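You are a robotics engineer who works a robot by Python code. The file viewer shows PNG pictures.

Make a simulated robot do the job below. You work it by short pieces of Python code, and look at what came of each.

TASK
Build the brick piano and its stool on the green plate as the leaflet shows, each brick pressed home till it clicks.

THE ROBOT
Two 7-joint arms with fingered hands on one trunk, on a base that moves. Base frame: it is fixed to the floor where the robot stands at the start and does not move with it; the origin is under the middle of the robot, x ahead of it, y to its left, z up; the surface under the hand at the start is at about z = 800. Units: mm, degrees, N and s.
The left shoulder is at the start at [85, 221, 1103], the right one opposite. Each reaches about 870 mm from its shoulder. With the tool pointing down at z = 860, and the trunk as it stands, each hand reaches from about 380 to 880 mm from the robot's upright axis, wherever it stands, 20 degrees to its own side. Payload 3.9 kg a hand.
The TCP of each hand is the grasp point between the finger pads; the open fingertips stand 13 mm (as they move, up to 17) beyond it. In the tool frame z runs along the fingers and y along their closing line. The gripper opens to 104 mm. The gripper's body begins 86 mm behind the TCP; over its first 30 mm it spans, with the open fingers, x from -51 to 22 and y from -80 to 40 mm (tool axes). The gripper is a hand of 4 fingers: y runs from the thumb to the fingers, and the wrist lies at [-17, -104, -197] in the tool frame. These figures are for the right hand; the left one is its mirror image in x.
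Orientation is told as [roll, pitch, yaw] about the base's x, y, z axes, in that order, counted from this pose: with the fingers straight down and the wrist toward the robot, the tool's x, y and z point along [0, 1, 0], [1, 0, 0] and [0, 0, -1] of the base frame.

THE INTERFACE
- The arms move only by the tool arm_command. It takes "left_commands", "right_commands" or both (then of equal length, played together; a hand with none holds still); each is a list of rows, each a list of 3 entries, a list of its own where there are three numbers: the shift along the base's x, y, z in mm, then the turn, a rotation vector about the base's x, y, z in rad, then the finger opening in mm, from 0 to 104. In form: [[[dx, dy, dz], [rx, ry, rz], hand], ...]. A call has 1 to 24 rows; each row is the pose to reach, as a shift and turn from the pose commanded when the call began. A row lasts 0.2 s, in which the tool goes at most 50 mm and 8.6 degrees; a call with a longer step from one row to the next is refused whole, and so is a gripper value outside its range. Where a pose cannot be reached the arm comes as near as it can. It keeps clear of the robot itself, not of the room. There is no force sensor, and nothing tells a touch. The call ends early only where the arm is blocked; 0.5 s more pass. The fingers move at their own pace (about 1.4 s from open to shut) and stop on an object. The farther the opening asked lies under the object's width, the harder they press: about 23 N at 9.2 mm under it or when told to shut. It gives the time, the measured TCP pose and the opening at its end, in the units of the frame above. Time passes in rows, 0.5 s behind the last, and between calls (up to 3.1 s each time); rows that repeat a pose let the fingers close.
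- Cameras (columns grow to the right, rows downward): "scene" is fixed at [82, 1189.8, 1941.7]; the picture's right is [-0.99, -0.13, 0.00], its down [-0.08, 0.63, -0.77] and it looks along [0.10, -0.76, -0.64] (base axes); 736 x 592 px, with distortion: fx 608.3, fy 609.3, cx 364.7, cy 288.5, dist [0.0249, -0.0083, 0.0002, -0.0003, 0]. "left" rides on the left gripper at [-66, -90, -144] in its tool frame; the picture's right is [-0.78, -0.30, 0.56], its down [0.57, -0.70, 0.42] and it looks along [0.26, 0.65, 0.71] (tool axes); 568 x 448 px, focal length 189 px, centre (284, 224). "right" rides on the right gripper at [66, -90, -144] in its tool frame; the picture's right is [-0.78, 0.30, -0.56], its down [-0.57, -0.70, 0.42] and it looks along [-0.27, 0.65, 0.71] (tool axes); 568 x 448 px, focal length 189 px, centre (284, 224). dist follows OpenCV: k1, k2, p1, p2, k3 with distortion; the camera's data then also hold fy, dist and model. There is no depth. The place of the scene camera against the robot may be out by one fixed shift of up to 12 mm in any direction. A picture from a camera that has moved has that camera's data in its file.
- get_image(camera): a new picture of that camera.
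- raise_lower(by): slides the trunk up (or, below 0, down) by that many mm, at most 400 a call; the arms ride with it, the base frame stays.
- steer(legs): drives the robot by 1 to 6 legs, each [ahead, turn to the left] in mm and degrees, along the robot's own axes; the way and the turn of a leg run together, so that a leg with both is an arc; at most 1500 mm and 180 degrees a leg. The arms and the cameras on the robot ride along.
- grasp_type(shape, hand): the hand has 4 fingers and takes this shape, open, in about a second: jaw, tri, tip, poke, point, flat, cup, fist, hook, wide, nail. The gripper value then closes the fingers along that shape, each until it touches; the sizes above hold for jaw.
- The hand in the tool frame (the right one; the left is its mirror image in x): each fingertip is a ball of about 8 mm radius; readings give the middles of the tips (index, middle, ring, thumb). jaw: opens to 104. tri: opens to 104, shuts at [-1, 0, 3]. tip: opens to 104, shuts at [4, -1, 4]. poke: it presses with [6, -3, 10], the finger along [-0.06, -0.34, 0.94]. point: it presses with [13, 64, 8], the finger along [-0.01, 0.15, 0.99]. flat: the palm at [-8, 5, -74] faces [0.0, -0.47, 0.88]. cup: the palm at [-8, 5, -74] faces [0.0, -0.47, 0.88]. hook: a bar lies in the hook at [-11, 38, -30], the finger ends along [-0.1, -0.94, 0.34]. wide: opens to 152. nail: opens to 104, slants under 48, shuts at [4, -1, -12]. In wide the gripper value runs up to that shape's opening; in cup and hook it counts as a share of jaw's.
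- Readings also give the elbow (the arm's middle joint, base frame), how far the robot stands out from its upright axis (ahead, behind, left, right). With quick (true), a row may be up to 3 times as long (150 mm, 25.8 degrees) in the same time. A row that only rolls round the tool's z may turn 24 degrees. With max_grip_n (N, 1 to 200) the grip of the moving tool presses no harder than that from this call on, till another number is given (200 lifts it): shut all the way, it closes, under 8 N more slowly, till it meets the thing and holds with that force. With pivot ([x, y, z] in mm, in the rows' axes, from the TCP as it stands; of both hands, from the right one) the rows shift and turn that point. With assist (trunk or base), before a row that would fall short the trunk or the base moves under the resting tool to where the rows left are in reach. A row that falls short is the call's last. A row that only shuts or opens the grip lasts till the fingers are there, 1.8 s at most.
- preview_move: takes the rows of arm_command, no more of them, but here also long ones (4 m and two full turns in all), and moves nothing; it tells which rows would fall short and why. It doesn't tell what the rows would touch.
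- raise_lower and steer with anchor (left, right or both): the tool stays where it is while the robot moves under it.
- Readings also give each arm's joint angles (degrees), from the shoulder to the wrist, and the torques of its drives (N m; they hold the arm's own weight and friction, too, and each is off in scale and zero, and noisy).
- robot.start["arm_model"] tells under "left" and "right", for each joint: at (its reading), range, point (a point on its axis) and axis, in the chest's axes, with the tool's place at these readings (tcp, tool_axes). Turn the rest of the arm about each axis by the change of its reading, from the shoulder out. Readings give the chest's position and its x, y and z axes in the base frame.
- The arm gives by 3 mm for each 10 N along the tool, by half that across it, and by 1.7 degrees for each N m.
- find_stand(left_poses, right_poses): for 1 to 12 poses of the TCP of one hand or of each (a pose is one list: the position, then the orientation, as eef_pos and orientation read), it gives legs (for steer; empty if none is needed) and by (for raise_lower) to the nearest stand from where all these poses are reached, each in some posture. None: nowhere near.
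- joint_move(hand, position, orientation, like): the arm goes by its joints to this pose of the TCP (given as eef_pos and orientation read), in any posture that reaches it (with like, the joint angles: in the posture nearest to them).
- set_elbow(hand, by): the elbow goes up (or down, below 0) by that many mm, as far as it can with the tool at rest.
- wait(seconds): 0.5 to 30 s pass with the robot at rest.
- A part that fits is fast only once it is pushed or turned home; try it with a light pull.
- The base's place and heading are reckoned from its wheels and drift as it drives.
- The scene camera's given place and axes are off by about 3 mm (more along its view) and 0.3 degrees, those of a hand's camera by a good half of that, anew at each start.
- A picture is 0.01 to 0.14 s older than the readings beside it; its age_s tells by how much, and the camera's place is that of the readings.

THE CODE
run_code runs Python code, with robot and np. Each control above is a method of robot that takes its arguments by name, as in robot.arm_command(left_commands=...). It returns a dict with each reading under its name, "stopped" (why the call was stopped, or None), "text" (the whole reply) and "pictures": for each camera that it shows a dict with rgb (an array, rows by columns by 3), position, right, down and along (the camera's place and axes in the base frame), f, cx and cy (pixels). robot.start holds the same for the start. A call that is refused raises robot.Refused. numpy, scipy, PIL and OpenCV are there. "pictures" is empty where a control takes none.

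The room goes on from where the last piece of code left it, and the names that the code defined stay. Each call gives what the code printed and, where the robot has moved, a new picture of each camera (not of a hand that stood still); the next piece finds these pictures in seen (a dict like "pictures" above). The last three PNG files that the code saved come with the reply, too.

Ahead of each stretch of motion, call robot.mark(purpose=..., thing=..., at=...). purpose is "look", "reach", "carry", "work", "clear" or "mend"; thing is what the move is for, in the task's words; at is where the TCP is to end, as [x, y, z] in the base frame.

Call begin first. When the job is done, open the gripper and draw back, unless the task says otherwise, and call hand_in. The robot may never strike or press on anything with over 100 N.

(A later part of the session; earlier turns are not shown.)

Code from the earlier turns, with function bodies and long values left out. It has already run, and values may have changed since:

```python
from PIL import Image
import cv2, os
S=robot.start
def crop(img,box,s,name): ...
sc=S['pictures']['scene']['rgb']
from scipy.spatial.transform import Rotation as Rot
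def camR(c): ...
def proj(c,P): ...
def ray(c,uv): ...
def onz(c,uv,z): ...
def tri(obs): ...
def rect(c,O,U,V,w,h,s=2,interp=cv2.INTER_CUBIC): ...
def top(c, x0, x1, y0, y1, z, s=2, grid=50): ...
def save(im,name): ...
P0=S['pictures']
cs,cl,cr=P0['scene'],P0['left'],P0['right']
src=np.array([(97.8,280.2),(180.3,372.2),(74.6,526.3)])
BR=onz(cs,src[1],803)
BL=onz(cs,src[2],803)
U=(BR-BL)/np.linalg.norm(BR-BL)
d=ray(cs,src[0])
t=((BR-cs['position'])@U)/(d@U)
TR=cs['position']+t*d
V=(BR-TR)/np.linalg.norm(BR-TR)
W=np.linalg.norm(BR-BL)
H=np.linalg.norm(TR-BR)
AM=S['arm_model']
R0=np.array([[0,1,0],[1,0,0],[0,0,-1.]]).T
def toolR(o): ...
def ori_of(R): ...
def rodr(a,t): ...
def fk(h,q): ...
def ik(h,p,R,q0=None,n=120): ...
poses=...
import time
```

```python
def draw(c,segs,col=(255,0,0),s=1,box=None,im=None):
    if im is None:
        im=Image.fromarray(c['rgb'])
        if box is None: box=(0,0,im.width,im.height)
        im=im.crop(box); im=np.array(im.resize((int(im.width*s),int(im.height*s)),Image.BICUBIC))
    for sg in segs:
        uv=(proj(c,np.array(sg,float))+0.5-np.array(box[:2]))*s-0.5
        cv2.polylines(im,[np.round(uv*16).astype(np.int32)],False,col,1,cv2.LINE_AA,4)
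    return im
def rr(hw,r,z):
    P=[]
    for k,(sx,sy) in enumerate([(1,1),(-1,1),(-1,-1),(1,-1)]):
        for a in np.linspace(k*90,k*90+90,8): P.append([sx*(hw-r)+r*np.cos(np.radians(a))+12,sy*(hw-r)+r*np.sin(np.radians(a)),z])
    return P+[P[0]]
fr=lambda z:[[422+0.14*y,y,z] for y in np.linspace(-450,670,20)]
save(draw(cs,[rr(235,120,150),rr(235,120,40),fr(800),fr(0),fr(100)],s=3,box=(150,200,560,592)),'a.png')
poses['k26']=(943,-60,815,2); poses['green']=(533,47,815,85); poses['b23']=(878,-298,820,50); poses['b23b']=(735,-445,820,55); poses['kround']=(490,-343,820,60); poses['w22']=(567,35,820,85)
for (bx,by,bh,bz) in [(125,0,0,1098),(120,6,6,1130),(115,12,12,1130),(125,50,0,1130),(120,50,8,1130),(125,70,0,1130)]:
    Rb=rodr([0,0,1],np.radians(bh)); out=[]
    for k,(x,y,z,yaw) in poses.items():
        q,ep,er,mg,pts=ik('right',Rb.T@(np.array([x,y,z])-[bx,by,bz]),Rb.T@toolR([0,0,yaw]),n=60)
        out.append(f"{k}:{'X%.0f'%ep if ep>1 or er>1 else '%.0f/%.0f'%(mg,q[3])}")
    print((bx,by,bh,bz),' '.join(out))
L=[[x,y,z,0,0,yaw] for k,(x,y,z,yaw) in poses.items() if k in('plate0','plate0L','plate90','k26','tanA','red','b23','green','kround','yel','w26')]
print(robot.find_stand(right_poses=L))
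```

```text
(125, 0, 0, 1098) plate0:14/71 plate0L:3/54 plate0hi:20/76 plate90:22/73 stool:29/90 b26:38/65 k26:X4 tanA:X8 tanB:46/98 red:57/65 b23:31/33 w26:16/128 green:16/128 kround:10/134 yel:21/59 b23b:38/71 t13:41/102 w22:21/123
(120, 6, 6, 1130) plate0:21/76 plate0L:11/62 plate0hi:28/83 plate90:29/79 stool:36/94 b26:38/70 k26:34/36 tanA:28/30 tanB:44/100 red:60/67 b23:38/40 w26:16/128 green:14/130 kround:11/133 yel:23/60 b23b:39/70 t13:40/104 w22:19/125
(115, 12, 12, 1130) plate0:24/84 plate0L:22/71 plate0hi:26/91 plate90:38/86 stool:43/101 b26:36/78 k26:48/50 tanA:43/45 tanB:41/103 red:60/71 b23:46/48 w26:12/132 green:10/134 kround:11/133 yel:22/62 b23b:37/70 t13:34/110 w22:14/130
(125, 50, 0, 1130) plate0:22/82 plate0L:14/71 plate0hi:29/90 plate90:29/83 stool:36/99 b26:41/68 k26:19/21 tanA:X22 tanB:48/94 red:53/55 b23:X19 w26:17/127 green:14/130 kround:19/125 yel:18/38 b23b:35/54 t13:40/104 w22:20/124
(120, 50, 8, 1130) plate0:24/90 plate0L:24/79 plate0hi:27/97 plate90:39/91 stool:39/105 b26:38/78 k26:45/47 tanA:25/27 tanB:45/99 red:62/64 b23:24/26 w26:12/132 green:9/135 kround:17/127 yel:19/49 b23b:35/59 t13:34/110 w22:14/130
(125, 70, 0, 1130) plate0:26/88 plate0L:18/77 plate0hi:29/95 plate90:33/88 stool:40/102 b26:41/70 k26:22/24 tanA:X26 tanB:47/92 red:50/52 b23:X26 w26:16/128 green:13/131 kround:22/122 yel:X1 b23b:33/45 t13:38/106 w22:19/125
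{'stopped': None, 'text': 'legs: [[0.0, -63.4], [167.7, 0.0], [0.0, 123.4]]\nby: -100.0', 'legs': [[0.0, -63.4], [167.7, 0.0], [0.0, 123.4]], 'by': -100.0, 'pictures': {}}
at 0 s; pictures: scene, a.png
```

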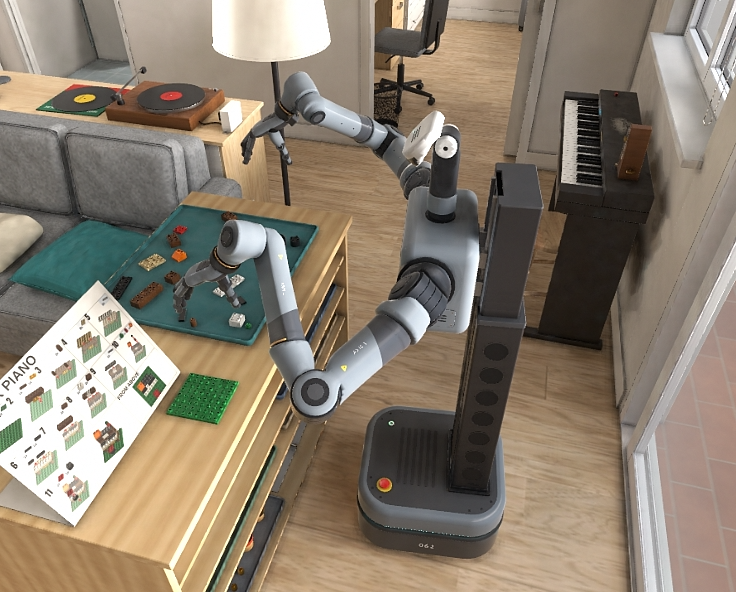

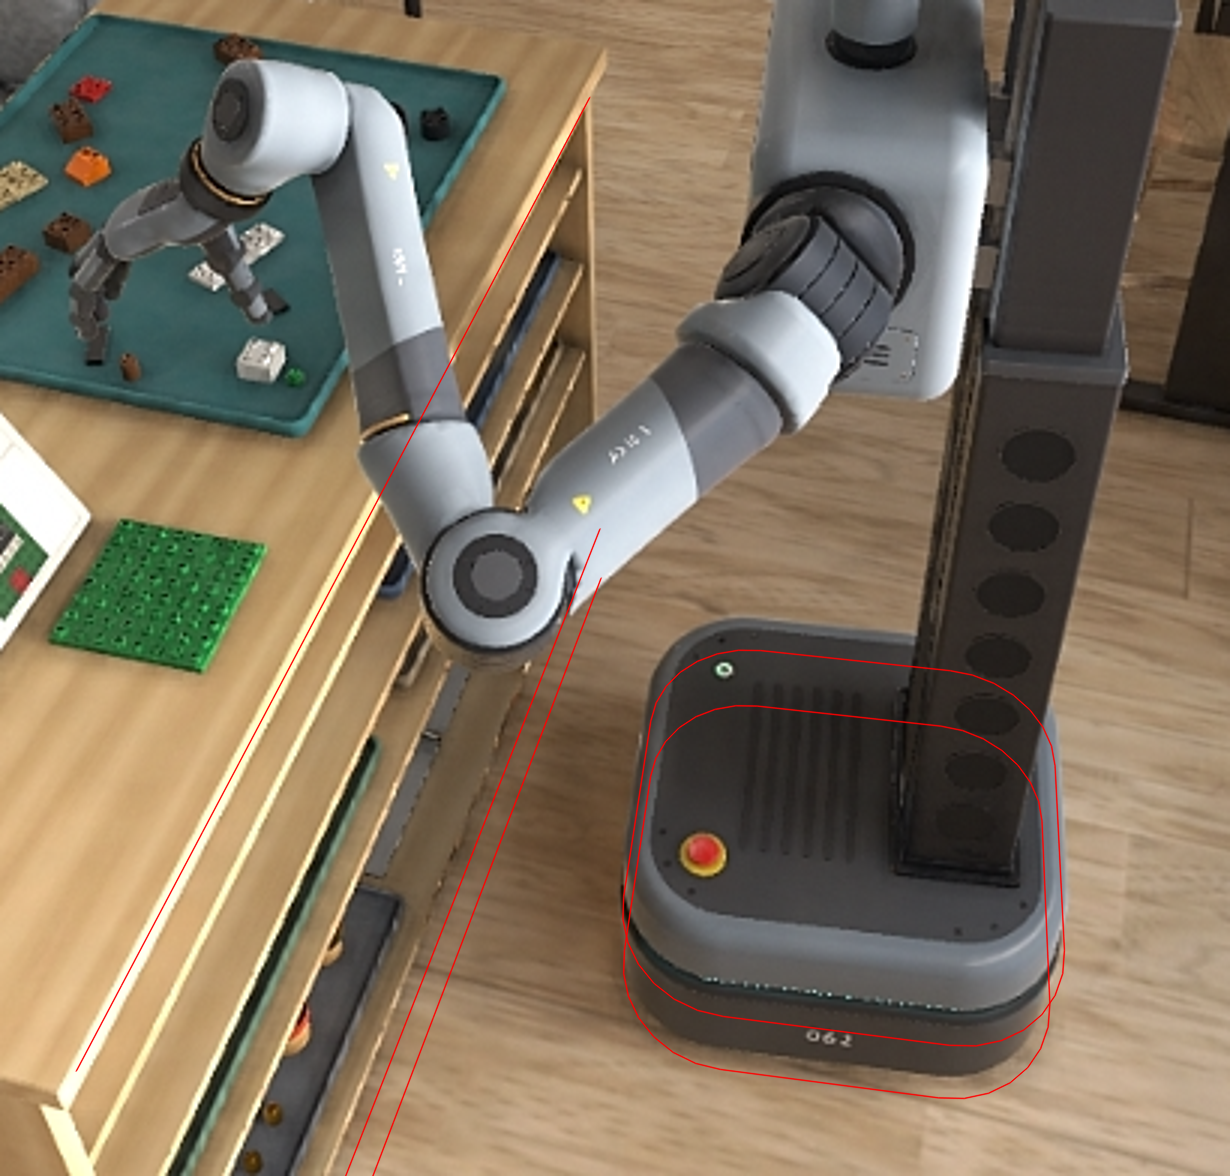

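```python
ST=dict(S)
def upd(r):
    global ST
    ST={**ST,**{k:v for k,v in r.items() if k!='pictures'}}
    if r.get('stopped'): print('STOPPED',r['stopped'])
    return r
robot.mark(purpose="reach",thing="bricks in the tray",at=[690,-162,1127])
r=upd(robot.steer(legs=[[113,12]]))
print(r['text'])
```

```text
time: 1.6
left_eef_pos: [617.2, 311.5, 1022.2]
left_orientation: [0.0, 0.1, 11.9]
left_width: 103.8
left_shape: jaw
left_fingertips: [[-12.3, 59.0, 3.4], [10.4, 60.5, 4.3], [35.6, 59.9, -0.1], [0.4, -60.0, 0.6]]
left_joint angles: [45.6, 58.4, -22.7, 126.6, 54.2, -100.4, 54.9]
left_joint torques: [14.05, 4.37, 7.08, 1.09, -1.66, 0.55, 0.12]
left_elbow: [280.2, 489.9, 1023.1]
right_eef_pos: [693.0, -165.4, 1126.0]
right_orientation: [0.0, 0.1, 11.8]
right_width: 103.8
right_shape: jaw
right_fingertips: [[12.5, 59.1, 3.5], [-10.6, 60.1, 4.2], [-35.1, 59.9, 0.4], [0.6, -60.3, 0.6]]
right_joint angles: [47.5, 77.4, -8.1, 120.8, 77.0, -99.1, 44.9]
right_joint torques: [12.32, 6.72, 8.18, -1.26, -1.11, 0.43, -0.01]
right_elbow: [421.8, -418.0, 1104.2]
trunk travel left (down, up): [-550.0, 390.0]
robot x, y, heading: [111.9, 11.2, 11.7]
stands out: [633.0, 243.0, 513.0, 558.0]
chest position: [114.2, 11.5, 1097.4]
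chest axes: [[0.979, 0.2037, -0.0014], [-0.2037, 0.979, -0.0004], [0.0013, 0.0006, 1.0]]
at 2 s; pictures: scene, right, left
```

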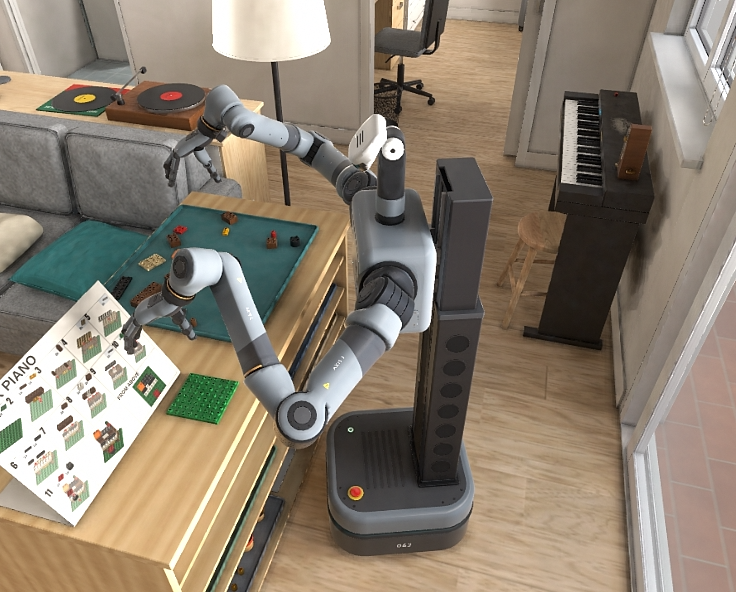

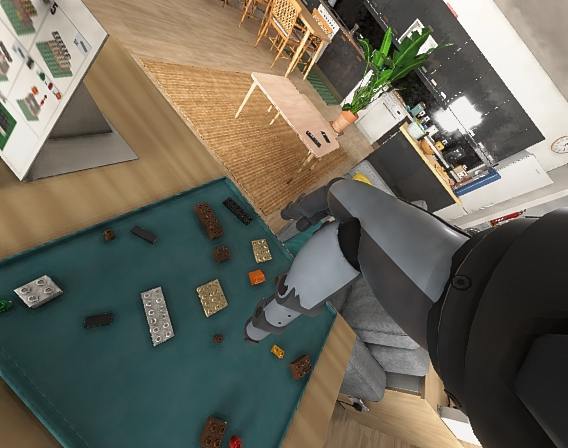

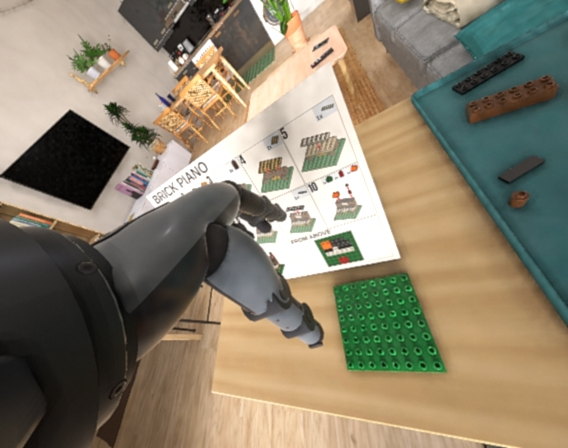

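```python
P1=dict(seen)
from scipy.spatial.transform import Slerp
CMD={h:(np.array(ST[h+'_eef_pos'],float),toolR(ST[h+'_orientation'])) for h in('left','right')}
GRIP={'left':104.,'right':104.}
def meas(h): return np.array(ST[h+'_eef_pos'],float),toolR(ST[h+'_orientation'])
def asR(o): 
    o=np.asarray(o,float)
    return o if o.shape==(3,3) else toolR(o if o.ndim else [0,0,float(o)])
def path(h,wps,step=42,astep=7.5,n=None,ease=True,blend=0.0,start=None):
    """wps: list of (p,R or None,grip or None); smooth rows through them"""
    p0,Rr=CMD[h] if start is None else start[:2]; g0=GRIP[h] if start is None else start[2]
    Ps=[p0];Rs=[Rr];Gs=[g0]
    for w in wps:
        Ps.append(np.array(w[0],float)); Rs.append(Rs[-1] if w[1] is None else asR(w[1])); Gs.append(Gs[-1] if len(w)<3 or w[2] is None else w[2])
    Ps=np.array(Ps); RR=Rot.from_matrix(np.array(Rs))
    cost=[max(np.linalg.norm(Ps[i+1]-Ps[i])/step,np.degrees((RR[i+1]*RR[i].inv()).magnitude())/astep,1e-3) for i in range(len(Ps)-1)]
    s=np.r_[0,np.cumsum(cost)]; T=s[-1]
    # speed profile
    N=int(np.ceil(T+(1.2 if ease and T>1 else 0))) if n is None else n
    w=np.ones(N)
    if ease and N>=3: w[0]=0.55; w[-1]=0.35; 
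    if ease and N>=6: w[-2]=0.8
    t=np.cumsum(w)/w.sum()*T; t[-1]=T
    out=[]; sl=Slerp(s,RR)
    for k,tt in enumerate(t):
        b=min(blend,tt,T-tt); ts=np.clip(tt+np.linspace(-b,b,9),0,T)
        p=np.array([np.interp(ts,s,Ps[:,j]).mean() for j in range(3)])
        out.append((p,sl(ts).mean().as_matrix(),float(np.interp(tt,s,Gs))))
    return out
def torows(h,pl):
    p0,Rr=CMD[h]
    return [[(p-p0).tolist(),Rot.from_matrix(R@Rr.T).as_rotvec().tolist(),float(np.clip(g,0,152))] for p,R,g in pl]
def run(left=None,right=None,**kw):
    pls={h:list(v) for h,v in(('left',left),('right',right)) if v}
    N=max(len(v) for v in pls.values())
    for h in pls: pls[h]+= [pls[h][-1]]*(N-len(pls[h]))
    nch=int(np.ceil(N/24)); sz=int(np.ceil(N/nch))
    for i in range(0,N,sz):
        a={h+'_commands':torows(h,v[i:i+sz]) for h,v in pls.items()}
        r=upd(robot.arm_command(**a,**kw))
        for h,v in pls.items():
            e=v[i:i+sz][-1]; CMD[h]=(e[0].copy(),e[1].copy()); GRIP[h]=e[2]
        if r.get('stopped'): print(r['text']); break
    for h in pls:
        p,R=meas(h); print(h,'at',p,ST[h+'_orientation'],'w',ST[h+'_width'],'err',p-CMD[h][0],np.degrees(Rot.from_matrix(R@CMD[h][1].T).as_rotvec()),'t',ST['time'])
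    return r
def preview(h,pl):
    if len(pl)>24: pl=[pl[int(round(i))] for i in np.linspace(0,len(pl)-1,24)]
    r=robot.preview_move(**{h+'_commands':torows(h,pl)}); print(r['text']); return r
CAMT={}
for h in('left','right'):
    p,R=meas(h); c=P1[h]; CAMT[h]=(R.T@(c['position']-p),camR(c)@R); print(CAMT[h])
def camat(h,p,R):
    t,A=CAMT[h]; A=A@asR(R).T
    return dict(position=np.array(p)+asR(R)@t,right=A[0],down=A[1],along=A[2],f=188.8,cx=284.,cy=224.)
c=P1['left']
LBR=onz(c,(401,259),803); print(LBR)
LU=np.array([-0.139,-0.990,0]); LV=np.array([-0.495,0.069,-0.866]); LN=np.cross(LV,LU); print(LN)
LTL=LBR-420*LU-297*LV
print(proj(c,LBR-297*LV),proj(c,LTL))
save(rect(c,LTL,LU,LV,420,297,3),'a.png')
def handpts(h,p,R,w=104):
    sx=-1 if h=='left' else 1
    y1=23+w/2;y0=-17-w/2
    q=np.array([[x*sx,y,z] for x in(-51,25) for y in(y0,y1) for z in(12,-60)]+[[x*sx,y,z] for x in(-60,30) for y in(-150,-40) for z in(-130,-240)])
    return np.array(p)+q@asR(R).T
tgt=LTL+175*LU+75*LV
for o in ([0,0,45],[0,-20,45],[0,-25,35],[0,-35,30],[15,-25,35],[-15,-25,35]):
    R=toolR(o)
    for d in (175,):
        cp=tgt+d*LN; p=cp-R@CAMT['left'][0]; cc=camat('left',p,R)
        print(o,p,'clear',((handpts('left',p,R)-LBR)@LN).min().round(),[proj(cc,LTL+u*LU+75*LV).round().tolist() for u in(95,131,211,292)])
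```

```text
(array([ -65.4 ,  -90.99, -143.84]), array([[-0.77, -0.3 ,  0.56],
       [ 0.58, -0.7 ,  0.42],
       [ 0.26,  0.65,  0.71]]))
(array([  66.24,  -88.98, -143.04]), array([[-0.78,  0.29, -0.56],
       [-0.57, -0.7 ,  0.43],
       [-0.27,  0.65,  0.71]]))
[652.85 216.09 803.  ]
[-0.86  0.12  0.5 ]
[329.66  67.4 ] [146.67 201.54]
[0, 0, 45] [664.86 574.97 938.85] clear 38.0 [[361.0, 76.0], [416.0, 57.0], [688.0, -32.0], [3736.0, -1029.0]]
[0, -20, 45] [695.76 605.87 978.64] clear 49.0 [[404.0, 143.0], [464.0, 126.0], [830.0, 24.0], [-2703.0, 1010.0]]
[0, -25, 35] [726.6  600.12 990.78] clear 26.0 [[378.0, 177.0], [427.0, 162.0], [666.0, 88.0], [3818.0, -897.0]]
[0, -35, 30] [ 750.06  599.54 1017.05] clear 26.0 [[385.0, 216.0], [433.0, 202.0], [661.0, 135.0], [2903.0, -516.0]]
[15, -25, 35] [ 698.96  623.5  1010.56] clear 61.0 [[417.0, 134.0], [480.0, 100.0], [965.0, -159.0], [-841.0, 806.0]]
[-15, -25, 35] [753.39 570.71 979.88] clear -2.0 [[342.0, 208.0], [383.0, 203.0], [539.0, 184.0], [1029.0, 126.0]]
at 2 s; pictures: a.png
```

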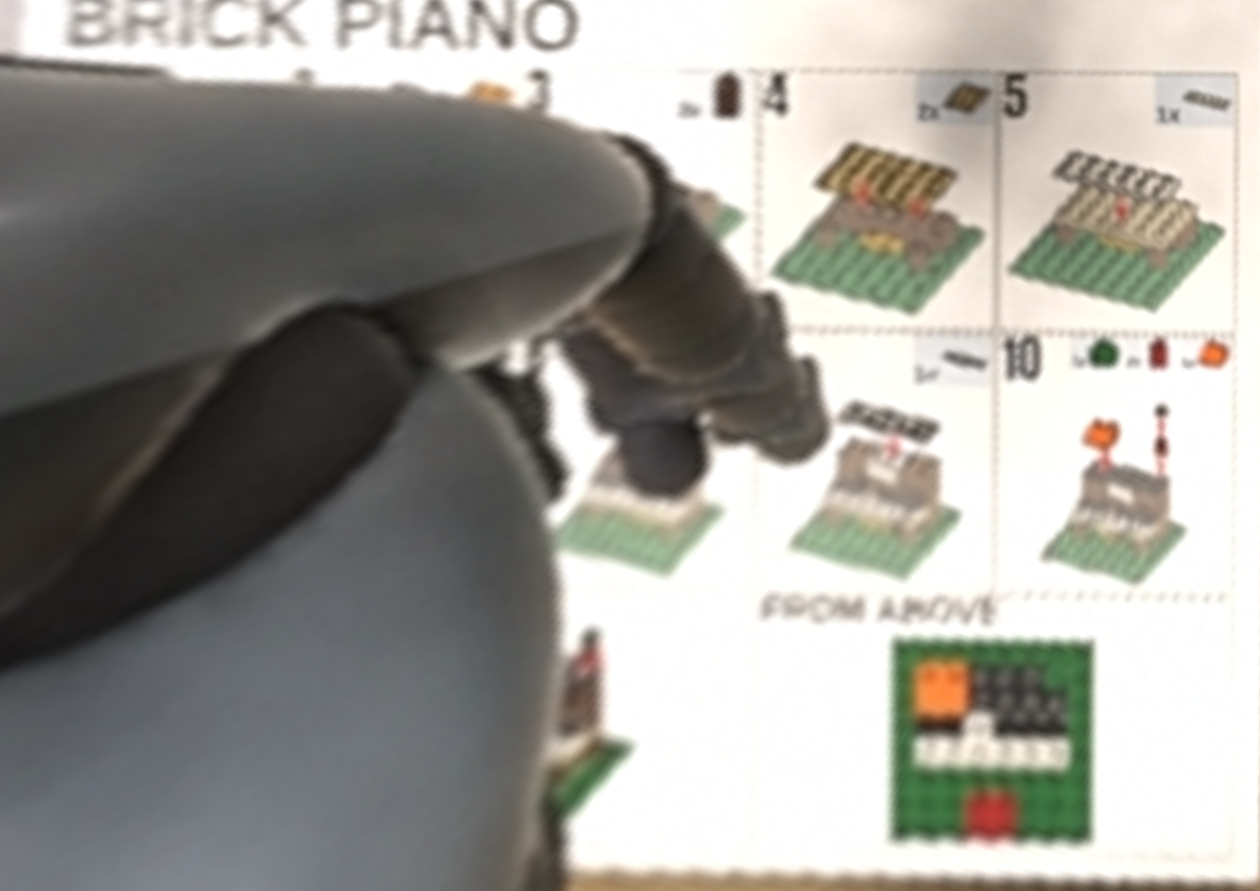

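```python
crop(c['rgb'],(130,70,460,390),4,'a.png')
a,e=tri([(cl,(223.3,131.2)),(c,(332.5,93.5))]);print(a,e)
b,e=tri([(cl,(317,258.3)),(c,(400.5,258.5))]);print(b,e)
print(np.linalg.norm(a-b),(b-a)/np.linalg.norm(a-b))
print(tri([(cl,(321.5,268.5)),(c,(407,272.5))]),tri([(cl,(348.5,338.5)),(c,(446,372))]),tri([(cl,(285.5,357.5)),(c,(347.5,371))]))
```

```text
[ 769.56  199.02 1062.57] [array([2.49, 9.98]), array([  1.34, -16.51])]
[649.54 217.3  814.73] [array([ 0.02, -0.41]), array([-0.1 ,  0.52])]
275.97059047266765 [-0.43  0.07 -0.9 ]
(array([626.16, 218.76, 812.93]), [array([ 0.03, -0.55]), array([-0.14,  0.69])]) (array([501.75, 233.26, 803.42]), [array([ 0.08, -0.71]), array([-0.14,  0.91])]) (array([515.5 , 356.04, 812.25]), [array([ 0.1 , -0.33]), array([-0.13,  0.37])])
at 2 s; pictures: a.png
```

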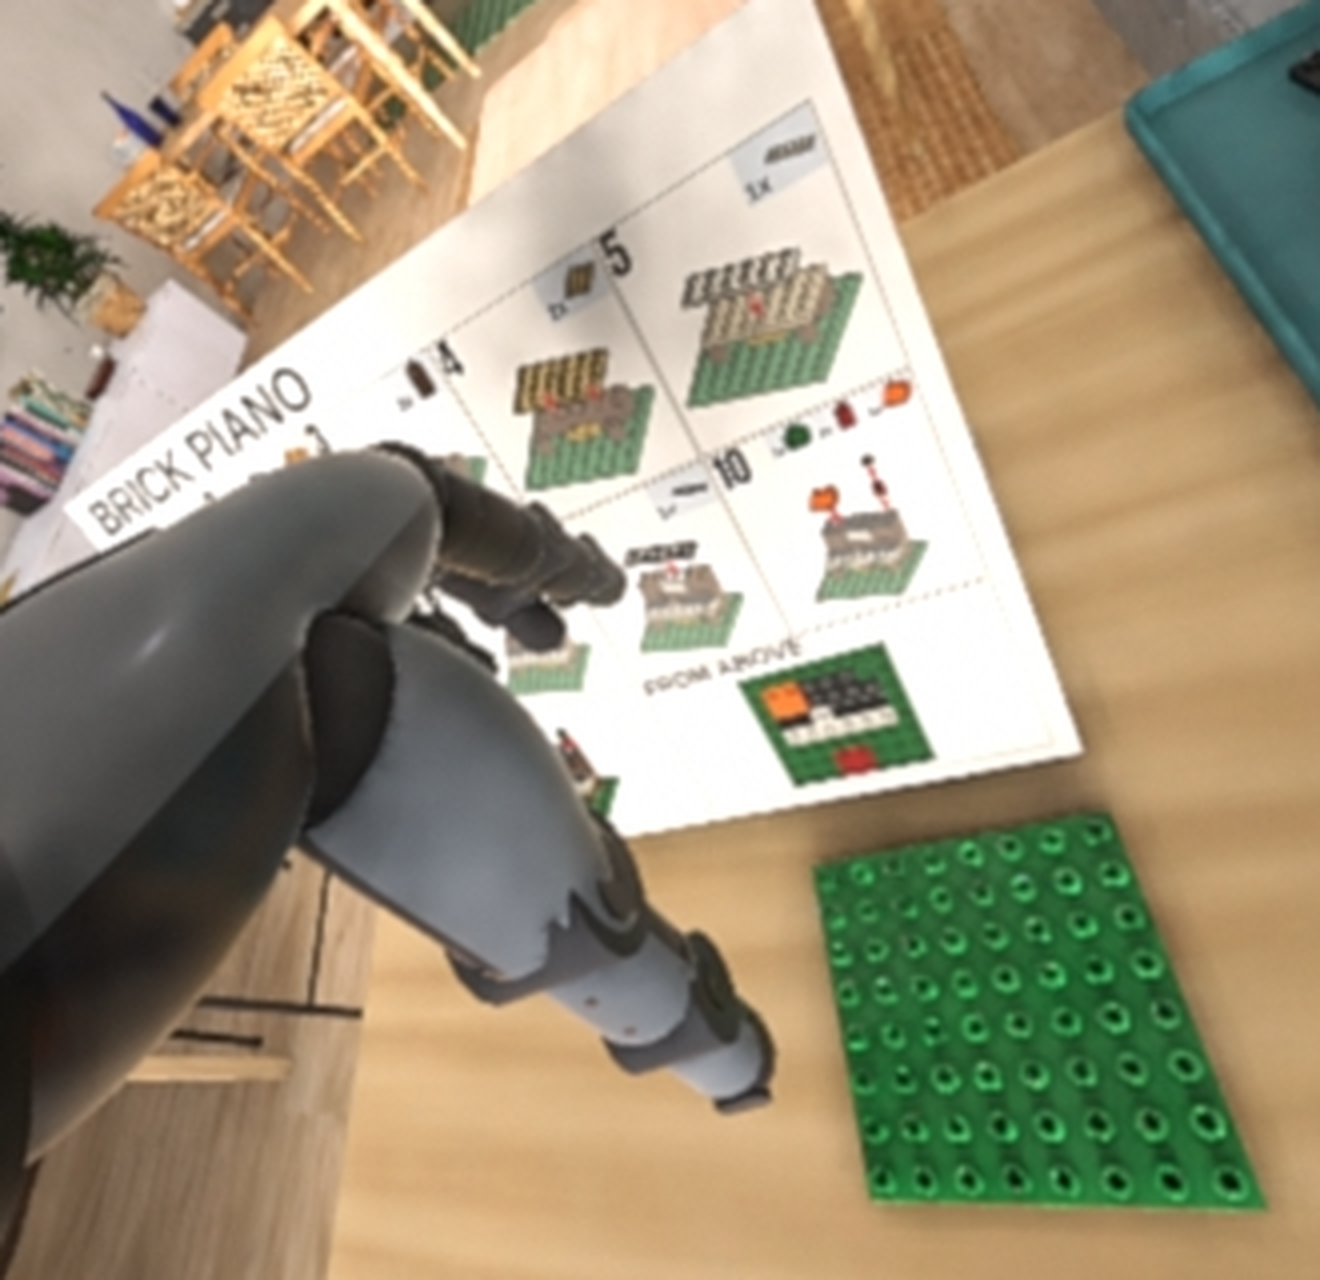

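```python
LBR=np.array([652,216.5,806.]); LTL=LBR-420*LU-297*LV
R=toolR([0,-25,33]); cp=LTL+212*LU+80*LV+172*LN; p=cp-R@CAMT['left'][0]; cc=camat('left',p,R)
print(p,[proj(cc,LTL+u*LU+75*LV).round().tolist() for u in(95,131,211,292)])
pl=path('left',[(p,R,30)])
print([((handpts('left',a,b,g)-LBR)@LN).min().round() for a,b,g in pl])
r=preview('left',pl)
```

```text
[725.39 561.02 987.95] [[335.0, 188.0], [368.0, 177.0], [502.0, 129.0], [1033.0, -56.0]]
[np.float64(72.0), np.float64(66.0), np.float64(60.0), np.float64(54.0), np.float64(48.0), np.float64(41.0), np.float64(35.0), np.float64(32.0)]
every row is in reach
left fingertips at the last pose, as now bent (base frame): [[777.0, 580.0, 1011.0], [765.0, 600.0, 1011.0], [751.0, 619.0, 1014.0], [679.0, 531.0, 963.0]]
at 2 s; pictures: scene
```

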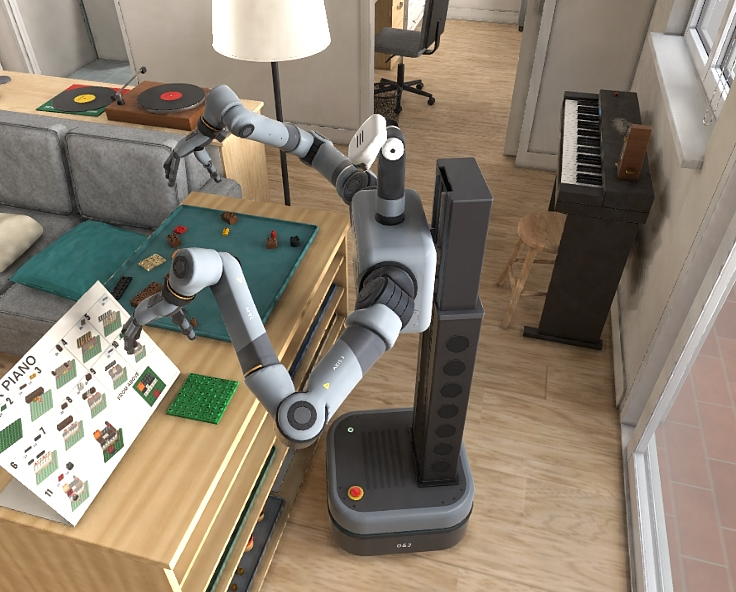

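```python
robot.mark(purpose="look",thing="leaflet",at=p.round().tolist())
r=run(left=pl)
c=r['pictures'].get('left') or robot.get_image(camera='left')['pictures']['left']
P2={'left':c}
save(rect(c,LTL+70*LU+20*LV,LU,LV,210,200,6),'a.png')
```

```text
left at [723.7 559.2 987.2] [0.3, -25.0, 32.8] w 31.4 err [-1.69 -1.82 -0.75] [ 0.23  0.15 -0.07] t 4.4
at 4 s; pictures: scene, left, a.png
```

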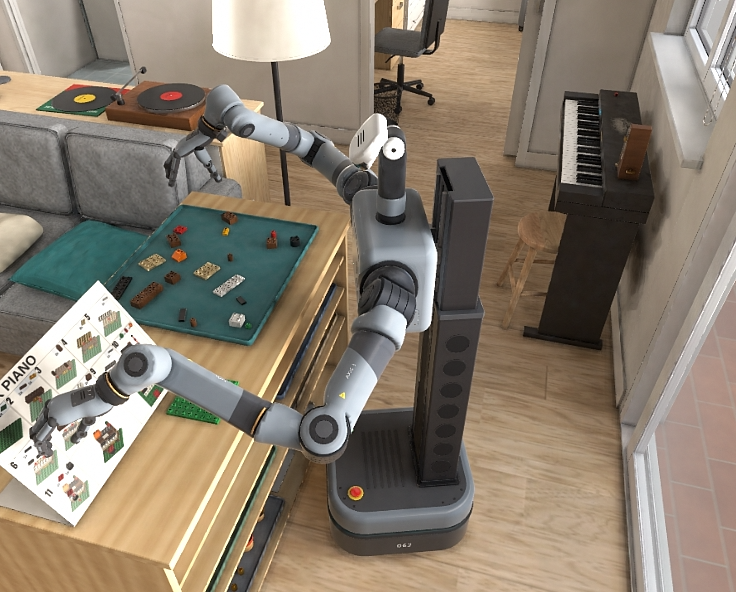

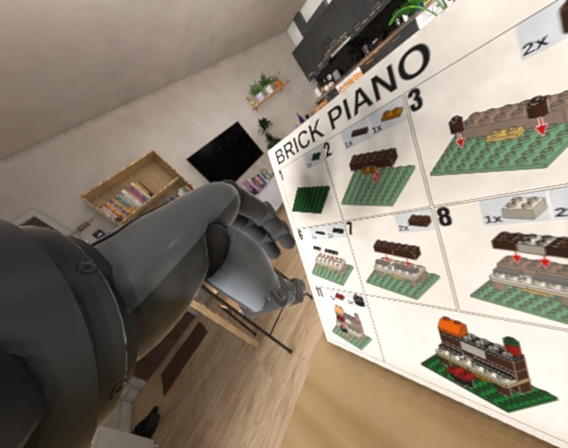

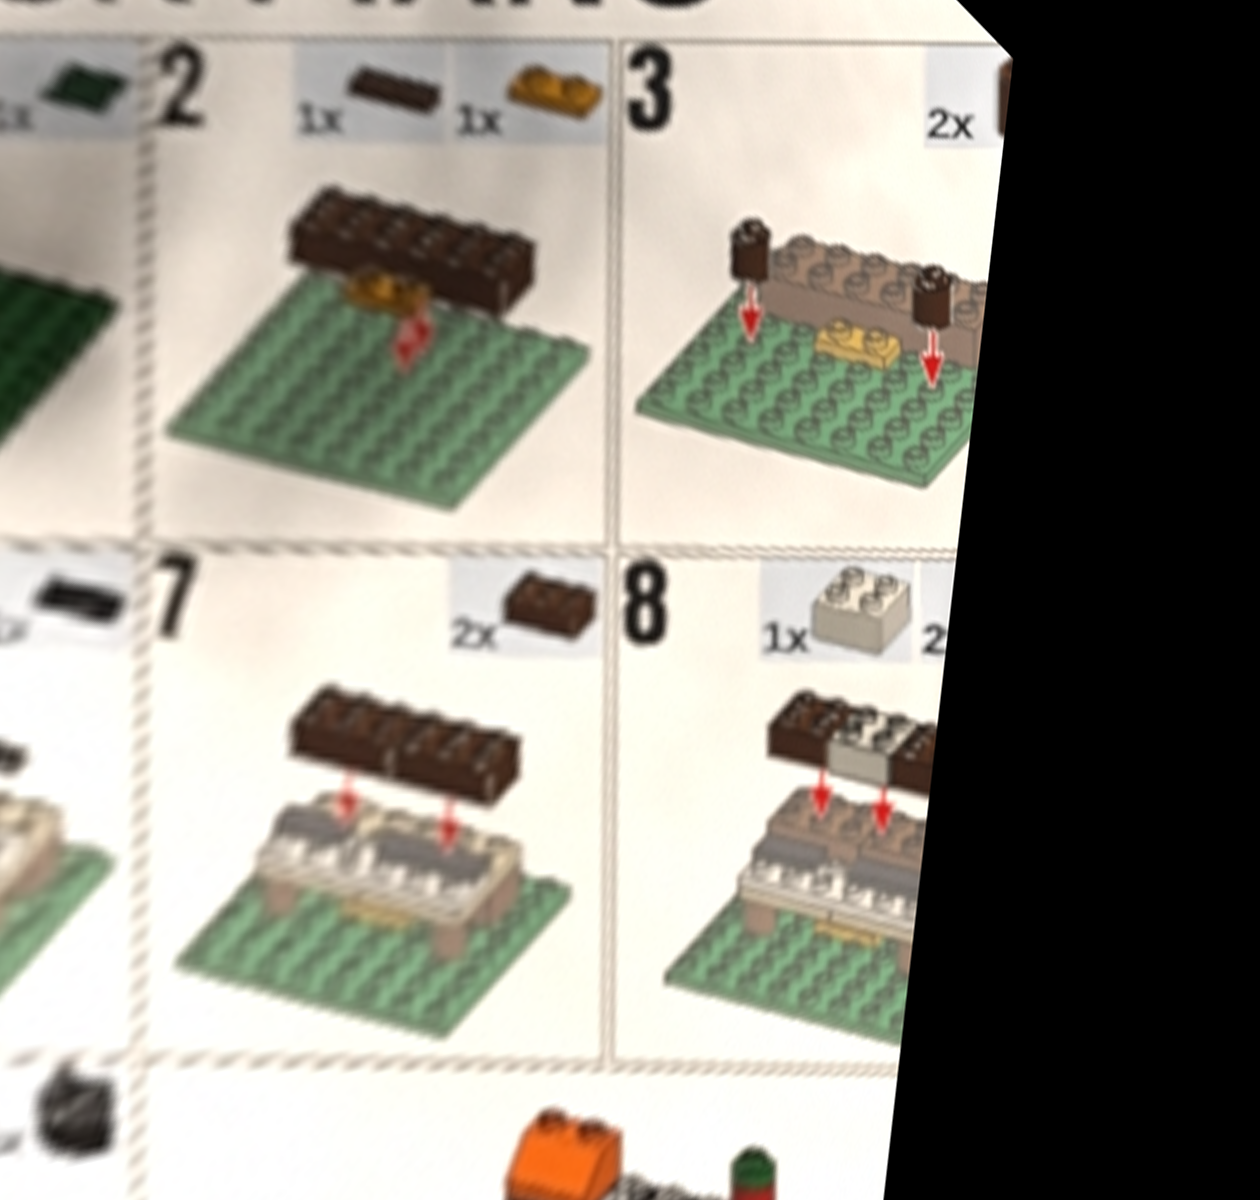

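```python
def pic(cam,n=1):
    cs_=[robot.get_image(camera=cam)['pictures'][cam] for _ in range(n)]
    c=dict(cs_[-1])
    if n>1: c['rgb']=np.mean([k['rgb'] for k in cs_],0).round().astype(np.uint8)
    return c
t0=time.time()
c=pic('left',3); P2['left']=c; print(time.time()-t0, c['position'])
save(rect(c,LTL+170*LU+45*LV,LU,LV,70,65,18,cv2.INTER_LANCZOS4),'a.png')
save(rect(c,LTL+0*LU+110*LV,LU,LV,230,187,6,cv2.INTER_LANCZOS4),'b.png')
```

```text
1.6273431777954102 [ 639.5  426.2 1080.8]
at 4 s; pictures: a.png, b.png
```

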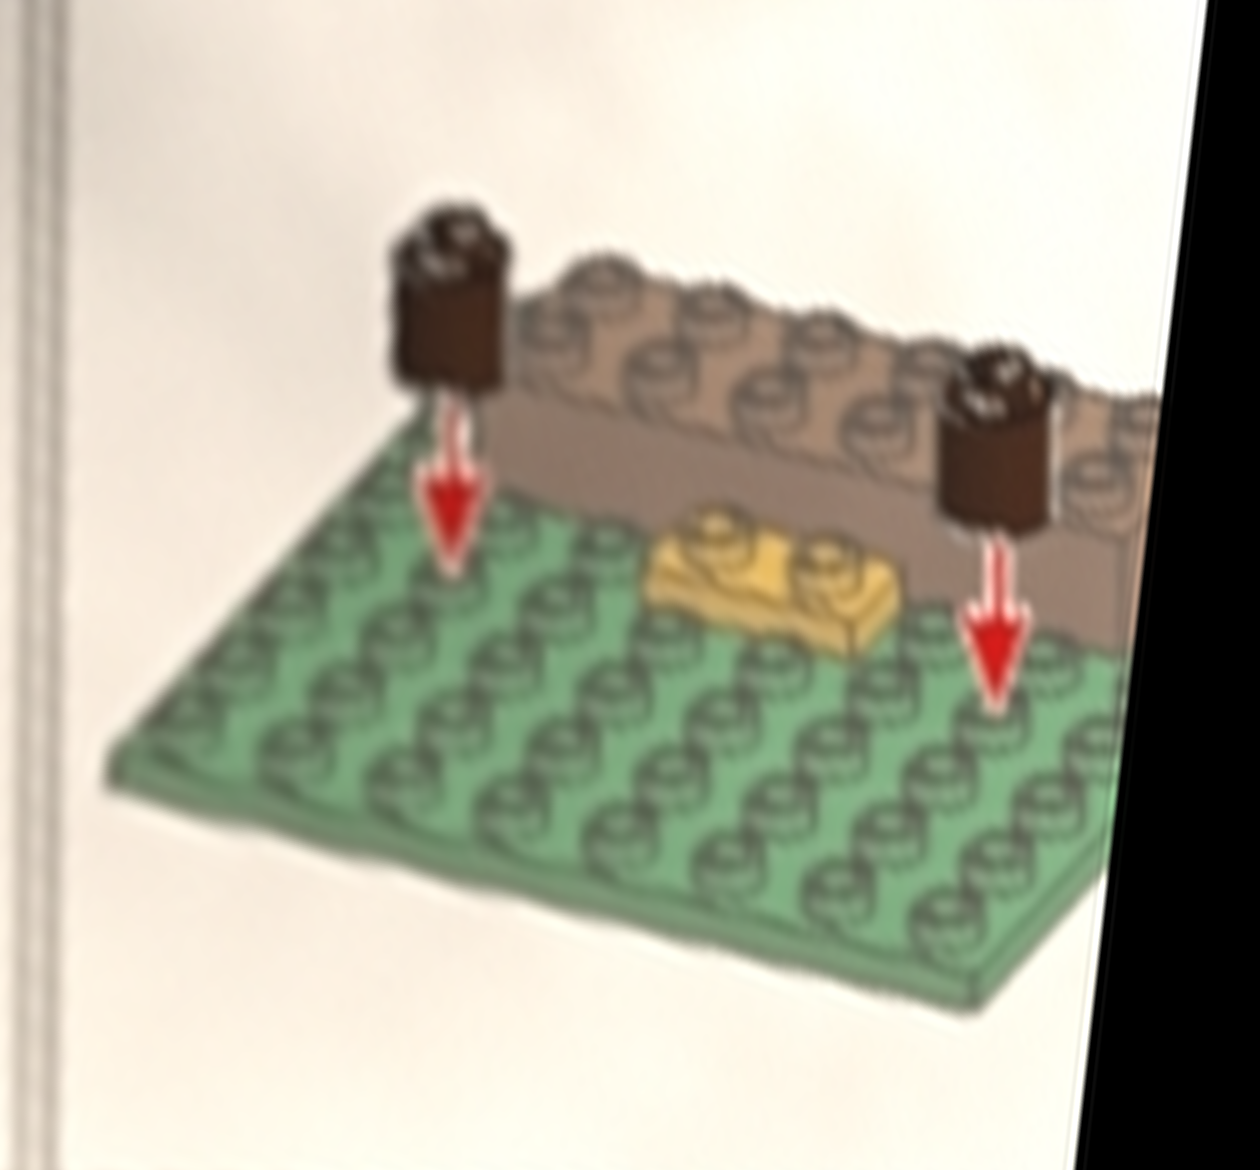

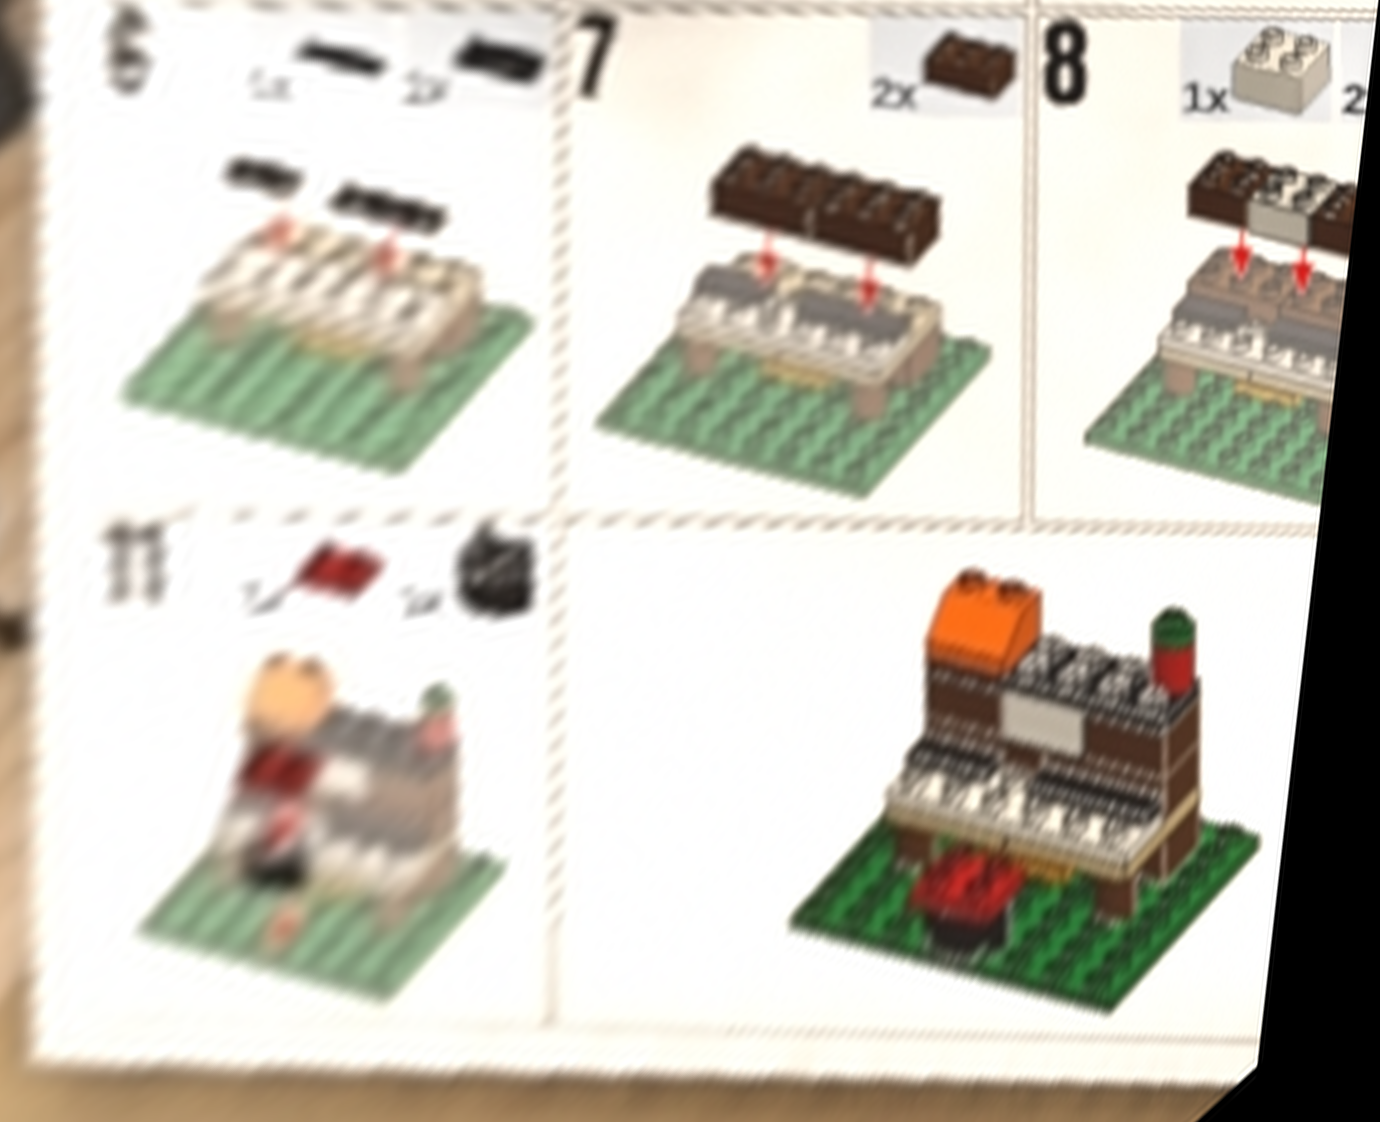

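```python
c=P1['left']
cor=np.array([onz(c,uv,806) for uv in [(347.5,370),(446.5,372),(407.5,272.8),(333.5,285.5)]]); print(cor,cor.mean(0))
print([np.linalg.norm(cor[i]-cor[i-1]) for i in range(4)],np.degrees(np.arctan2(*(cor[3]+cor[2]-cor[0]-cor[1])[[1,0]])))
PL=np.array([573.,290.,806.,-6.])
def cell(col,row,z=0,PLx=None):
    P=PL if PLx is None else PLx
    a=np.radians(P[3]); u=(row-3.5)*16; v=-(col-3.5)*16
    return np.array([P[0]+u*np.cos(a)-v*np.sin(a),P[1]+u*np.sin(a)+v*np.cos(a),P[2]+z])
key=np.array([cell(.5,6.5,0),cell(.5,6.5,115),cell(6.5,6.5,115),cell(6.5,2.5,0),cell(.5,2.5,0),cell(2.5,-.5,0),cell(4.5,-.5,0),cell(4.5,-.5,40),cell(7.5,-.5,0),cell(-.5,2.5,0)])
res=[]
for cx_ in (470,490,510,530):
 for cy_ in (440,455,470,490):
  for cz_ in (875,895,915):
   for ro in (-20,0,20,40):
    for pi in (-60,-45,-30):
     for ya in (-50,-40,-30,-20,-10):
        R=toolR([ro,pi,ya]); cp=np.array([cx_,cy_,cz_]); p=cp-R@CAMT['left'][0]; hp=handpts('left',p,R,10)
        if hp[:,2].min()<822 or ((hp-LBR)@LN).min()<22 or hp[:,1].min()<420: continue
        cc=camat('left',p,R); uv=proj(cc,key); dep=(key-cp)@cc['along']
        if dep.min()<20 or uv[:,0].min()<320 or uv[:,0].max()>560 or uv[:,1].min()<8 or uv[:,1].max()>440: continue
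        res.append((((cell(3.5,5,40)-cp)@cc['along']).round(),cx_,cy_,cz_,ro,pi,ya,p.round().tolist()))
res.sort(); print(len(res))
for x in res[:25]: print(x)
```

```text
[[516.66 357.5  806.  ]
 [502.83 232.09 806.  ]
 [628.1  217.48 806.  ]
 [644.1  341.36 806.  ]] [572.92 287.11 806.  ]
[np.float64(128.45431537953425), np.float64(126.17341274942211), np.float64(126.11156656881684), np.float64(124.91824424725755)] -6.939438398902934
0
at 4 s; pictures: none, as the robot has not moved
```

```python
PL=np.array([575.,288.,803.,-7.])
key=np.array([cell(.5,6.5,0),cell(.5,6.5,110),cell(6.5,6.5,110),cell(6.5,2.5,0),cell(.5,2.5,0),cell(2.5,-.5,0),cell(4.5,-.5,0),cell(4.5,-.5,40),cell(6.5,2.5,0)])
res=[]
import itertools
cps=np.array(list(itertools.product(range(430,600,20),range(430,560,20),range(860,990,20))),float)
for ro in (-40,-20,0,20,40):
  for pi in (-75,-60,-45,-30,-15):
    for ya in (-70,-60,-50,-40,-30,-20,-10,0):
        R=toolR([ro,pi,ya]); off=-R@CAMT['left'][0]; hp=cps[:,None]+handpts('left',off,R,10)[None]
        ok=(hp[:,:,2].min(1)>820)&(((hp-LBR)@LN).min(1)>22)&(hp[:,:,1].min(1)>420)
        A=CAMT['left'][1]@R.T; q=(key[None]-cps[:,None])@A.T
        u=q[...,0]/q[...,2]*188.8+284; v=q[...,1]/q[...,2]*188.8+224
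        ok&=(q[...,2].min(1)>20)&(u.min(1)>315)&(u.max(1)<560)&(v.min(1)>8)&(v.max(1)<440)
        for i in np.where(ok)[0]:
            res.append((float(((cell(3.5,5,40)-cps[i])@A[2]).round()),cps[i].tolist(),ro,pi,ya,(cps[i]+off).round().tolist()))
res.sort(); print(len(res))
for x in res[:25]: print(x)
print()
for x in [x for x in res if x[1][2]<=900][:25]: print(x)
```

```text
399
(193.0, [450.0, 450.0, 960.0], 0, -15, -20, [590.0, 469.0, 845.0])
(197.0, [430.0, 430.0, 980.0], 0, -15, -10, [565.0, 473.0, 865.0])
(202.0, [470.0, 470.0, 960.0], 0, -15, -30, [611.0, 464.0, 845.0])
(203.0, [430.0, 450.0, 980.0], 20, -15, -30, [587.0, 487.0, 895.0])
(204.0, [450.0, 450.0, 980.0], 0, -15, -20, [590.0, 469.0, 865.0])
(205.0, [470.0, 490.0, 960.0], 0, -15, -30, [611.0, 484.0, 845.0])
(207.0, [490.0, 490.0, 980.0], 20, -15, -50, [650.0, 471.0, 895.0])
(209.0, [470.0, 510.0, 920.0], 20, -30, -50, [642.0, 478.0, 868.0])
(209.0, [470.0, 510.0, 960.0], 0, -15, -30, [611.0, 504.0, 845.0])
(211.0, [430.0, 470.0, 960.0], 0, -15, -20, [570.0, 489.0, 845.0])
(212.0, [430.0, 490.0, 880.0], 40, -45, -60, [610.0, 464.0, 896.0])
(212.0, [470.0, 470.0, 980.0], 0, -15, -30, [611.0, 464.0, 865.0])
(213.0, [430.0, 470.0, 940.0], 20, -30, -40, [605.0, 468.0, 888.0])
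(213.0, [430.0, 490.0, 920.0], 20, -30, -40, [605.0, 488.0, 868.0])
(214.0, [450.0, 490.0, 940.0], 0, -30, -30, [613.0, 471.0, 861.0])
(215.0, [450.0, 490.0, 980.0], 20, -15, -40, [611.0, 500.0, 895.0])
(216.0, [430.0, 490.0, 940.0], 20, -30, -40, [605.0, 488.0, 888.0])
(216.0, [450.0, 510.0, 880.0], 20, -45, -50, [627.0, 471.0, 865.0])
(216.0, [470.0, 490.0, 980.0], 0, -15, -30, [611.0, 484.0, 865.0])
(217.0, [470.0, 530.0, 880.0], 40, -45, -70, [642.0, 473.0, 896.0])
(218.0, [430.0, 510.0, 880.0], 40, -45, -60, [610.0, 484.0, 896.0])
(219.0, [470.0, 510.0, 980.0], 0, -15, -30, [611.0, 504.0, 865.0])
(219.0, [490.0, 510.0, 960.0], 0, -15, -40, [628.0, 480.0, 845.0])
(221.0, [430.0, 450.0, 980.0], 0, -15, -20, [570.0, 469.0, 865.0])
(221.0, [430.0, 470.0, 980.0], 0, -15, -20, [570.0, 489.0, 865.0])

(212.0, [430.0, 490.0, 880.0], 40, -45, -60, [610.0, 464.0, 896.0])
(216.0, [450.0, 510.0, 880.0], 20, -45, -50, [627.0, 471.0, 865.0])
(217.0, [470.0, 530.0, 880.0], 40, -45, -70, [642.0, 473.0, 896.0])
(218.0, [430.0, 510.0, 880.0], 40, -45, -60, [610.0, 484.0, 896.0])
(221.0, [470.0, 530.0, 860.0], 40, -45, -70, [642.0, 473.0, 876.0])
(222.0, [430.0, 510.0, 860.0], 40, -45, -60, [610.0, 484.0, 876.0])
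(223.0, [450.0, 530.0, 880.0], 20, -45, -50, [627.0, 491.0, 865.0])
(224.0, [430.0, 530.0, 880.0], 40, -45, -60, [610.0, 504.0, 896.0])
(226.0, [470.0, 550.0, 880.0], 40, -45, -70, [642.0, 493.0, 896.0])
(226.0, [490.0, 550.0, 880.0], 20, -45, -60, [658.0, 481.0, 865.0])
(230.0, [450.0, 530.0, 900.0], 40, -45, -70, [622.0, 473.0, 916.0])
(230.0, [450.0, 550.0, 880.0], 20, -45, -50, [627.0, 511.0, 865.0])
(230.0, [470.0, 550.0, 860.0], 40, -45, -70, [642.0, 493.0, 876.0])
(233.0, [470.0, 530.0, 880.0], 20, -45, -60, [638.0, 461.0, 865.0])
(233.0, [470.0, 530.0, 900.0], 20, -45, -60, [638.0, 461.0, 885.0])
(234.0, [430.0, 510.0, 900.0], 20, -45, -50, [607.0, 471.0, 885.0])
(234.0, [450.0, 530.0, 880.0], 40, -45, -70, [622.0, 473.0, 896.0])
(235.0, [430.0, 510.0, 880.0], 20, -45, -50, [607.0, 471.0, 865.0])
(239.0, [450.0, 550.0, 900.0], 40, -45, -70, [622.0, 493.0, 916.0])
(240.0, [450.0, 530.0, 900.0], 0, -45, -40, [619.0, 473.0, 863.0])
(241.0, [430.0, 530.0, 900.0], 20, -45, -50, [607.0, 491.0, 885.0])
(242.0, [430.0, 530.0, 880.0], 0, -60, -40, [602.0, 471.0, 887.0])
(242.0, [430.0, 530.0, 880.0], 20, -45, -50, [607.0, 491.0, 865.0])
(242.0, [430.0, 530.0, 900.0], 20, -60, -60, [597.0, 461.0, 922.0])
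(243.0, [450.0, 550.0, 880.0], 40, -45, -70, [622.0, 493.0, 896.0])
at 4 s; pictures: none, as the robot has not moved
```

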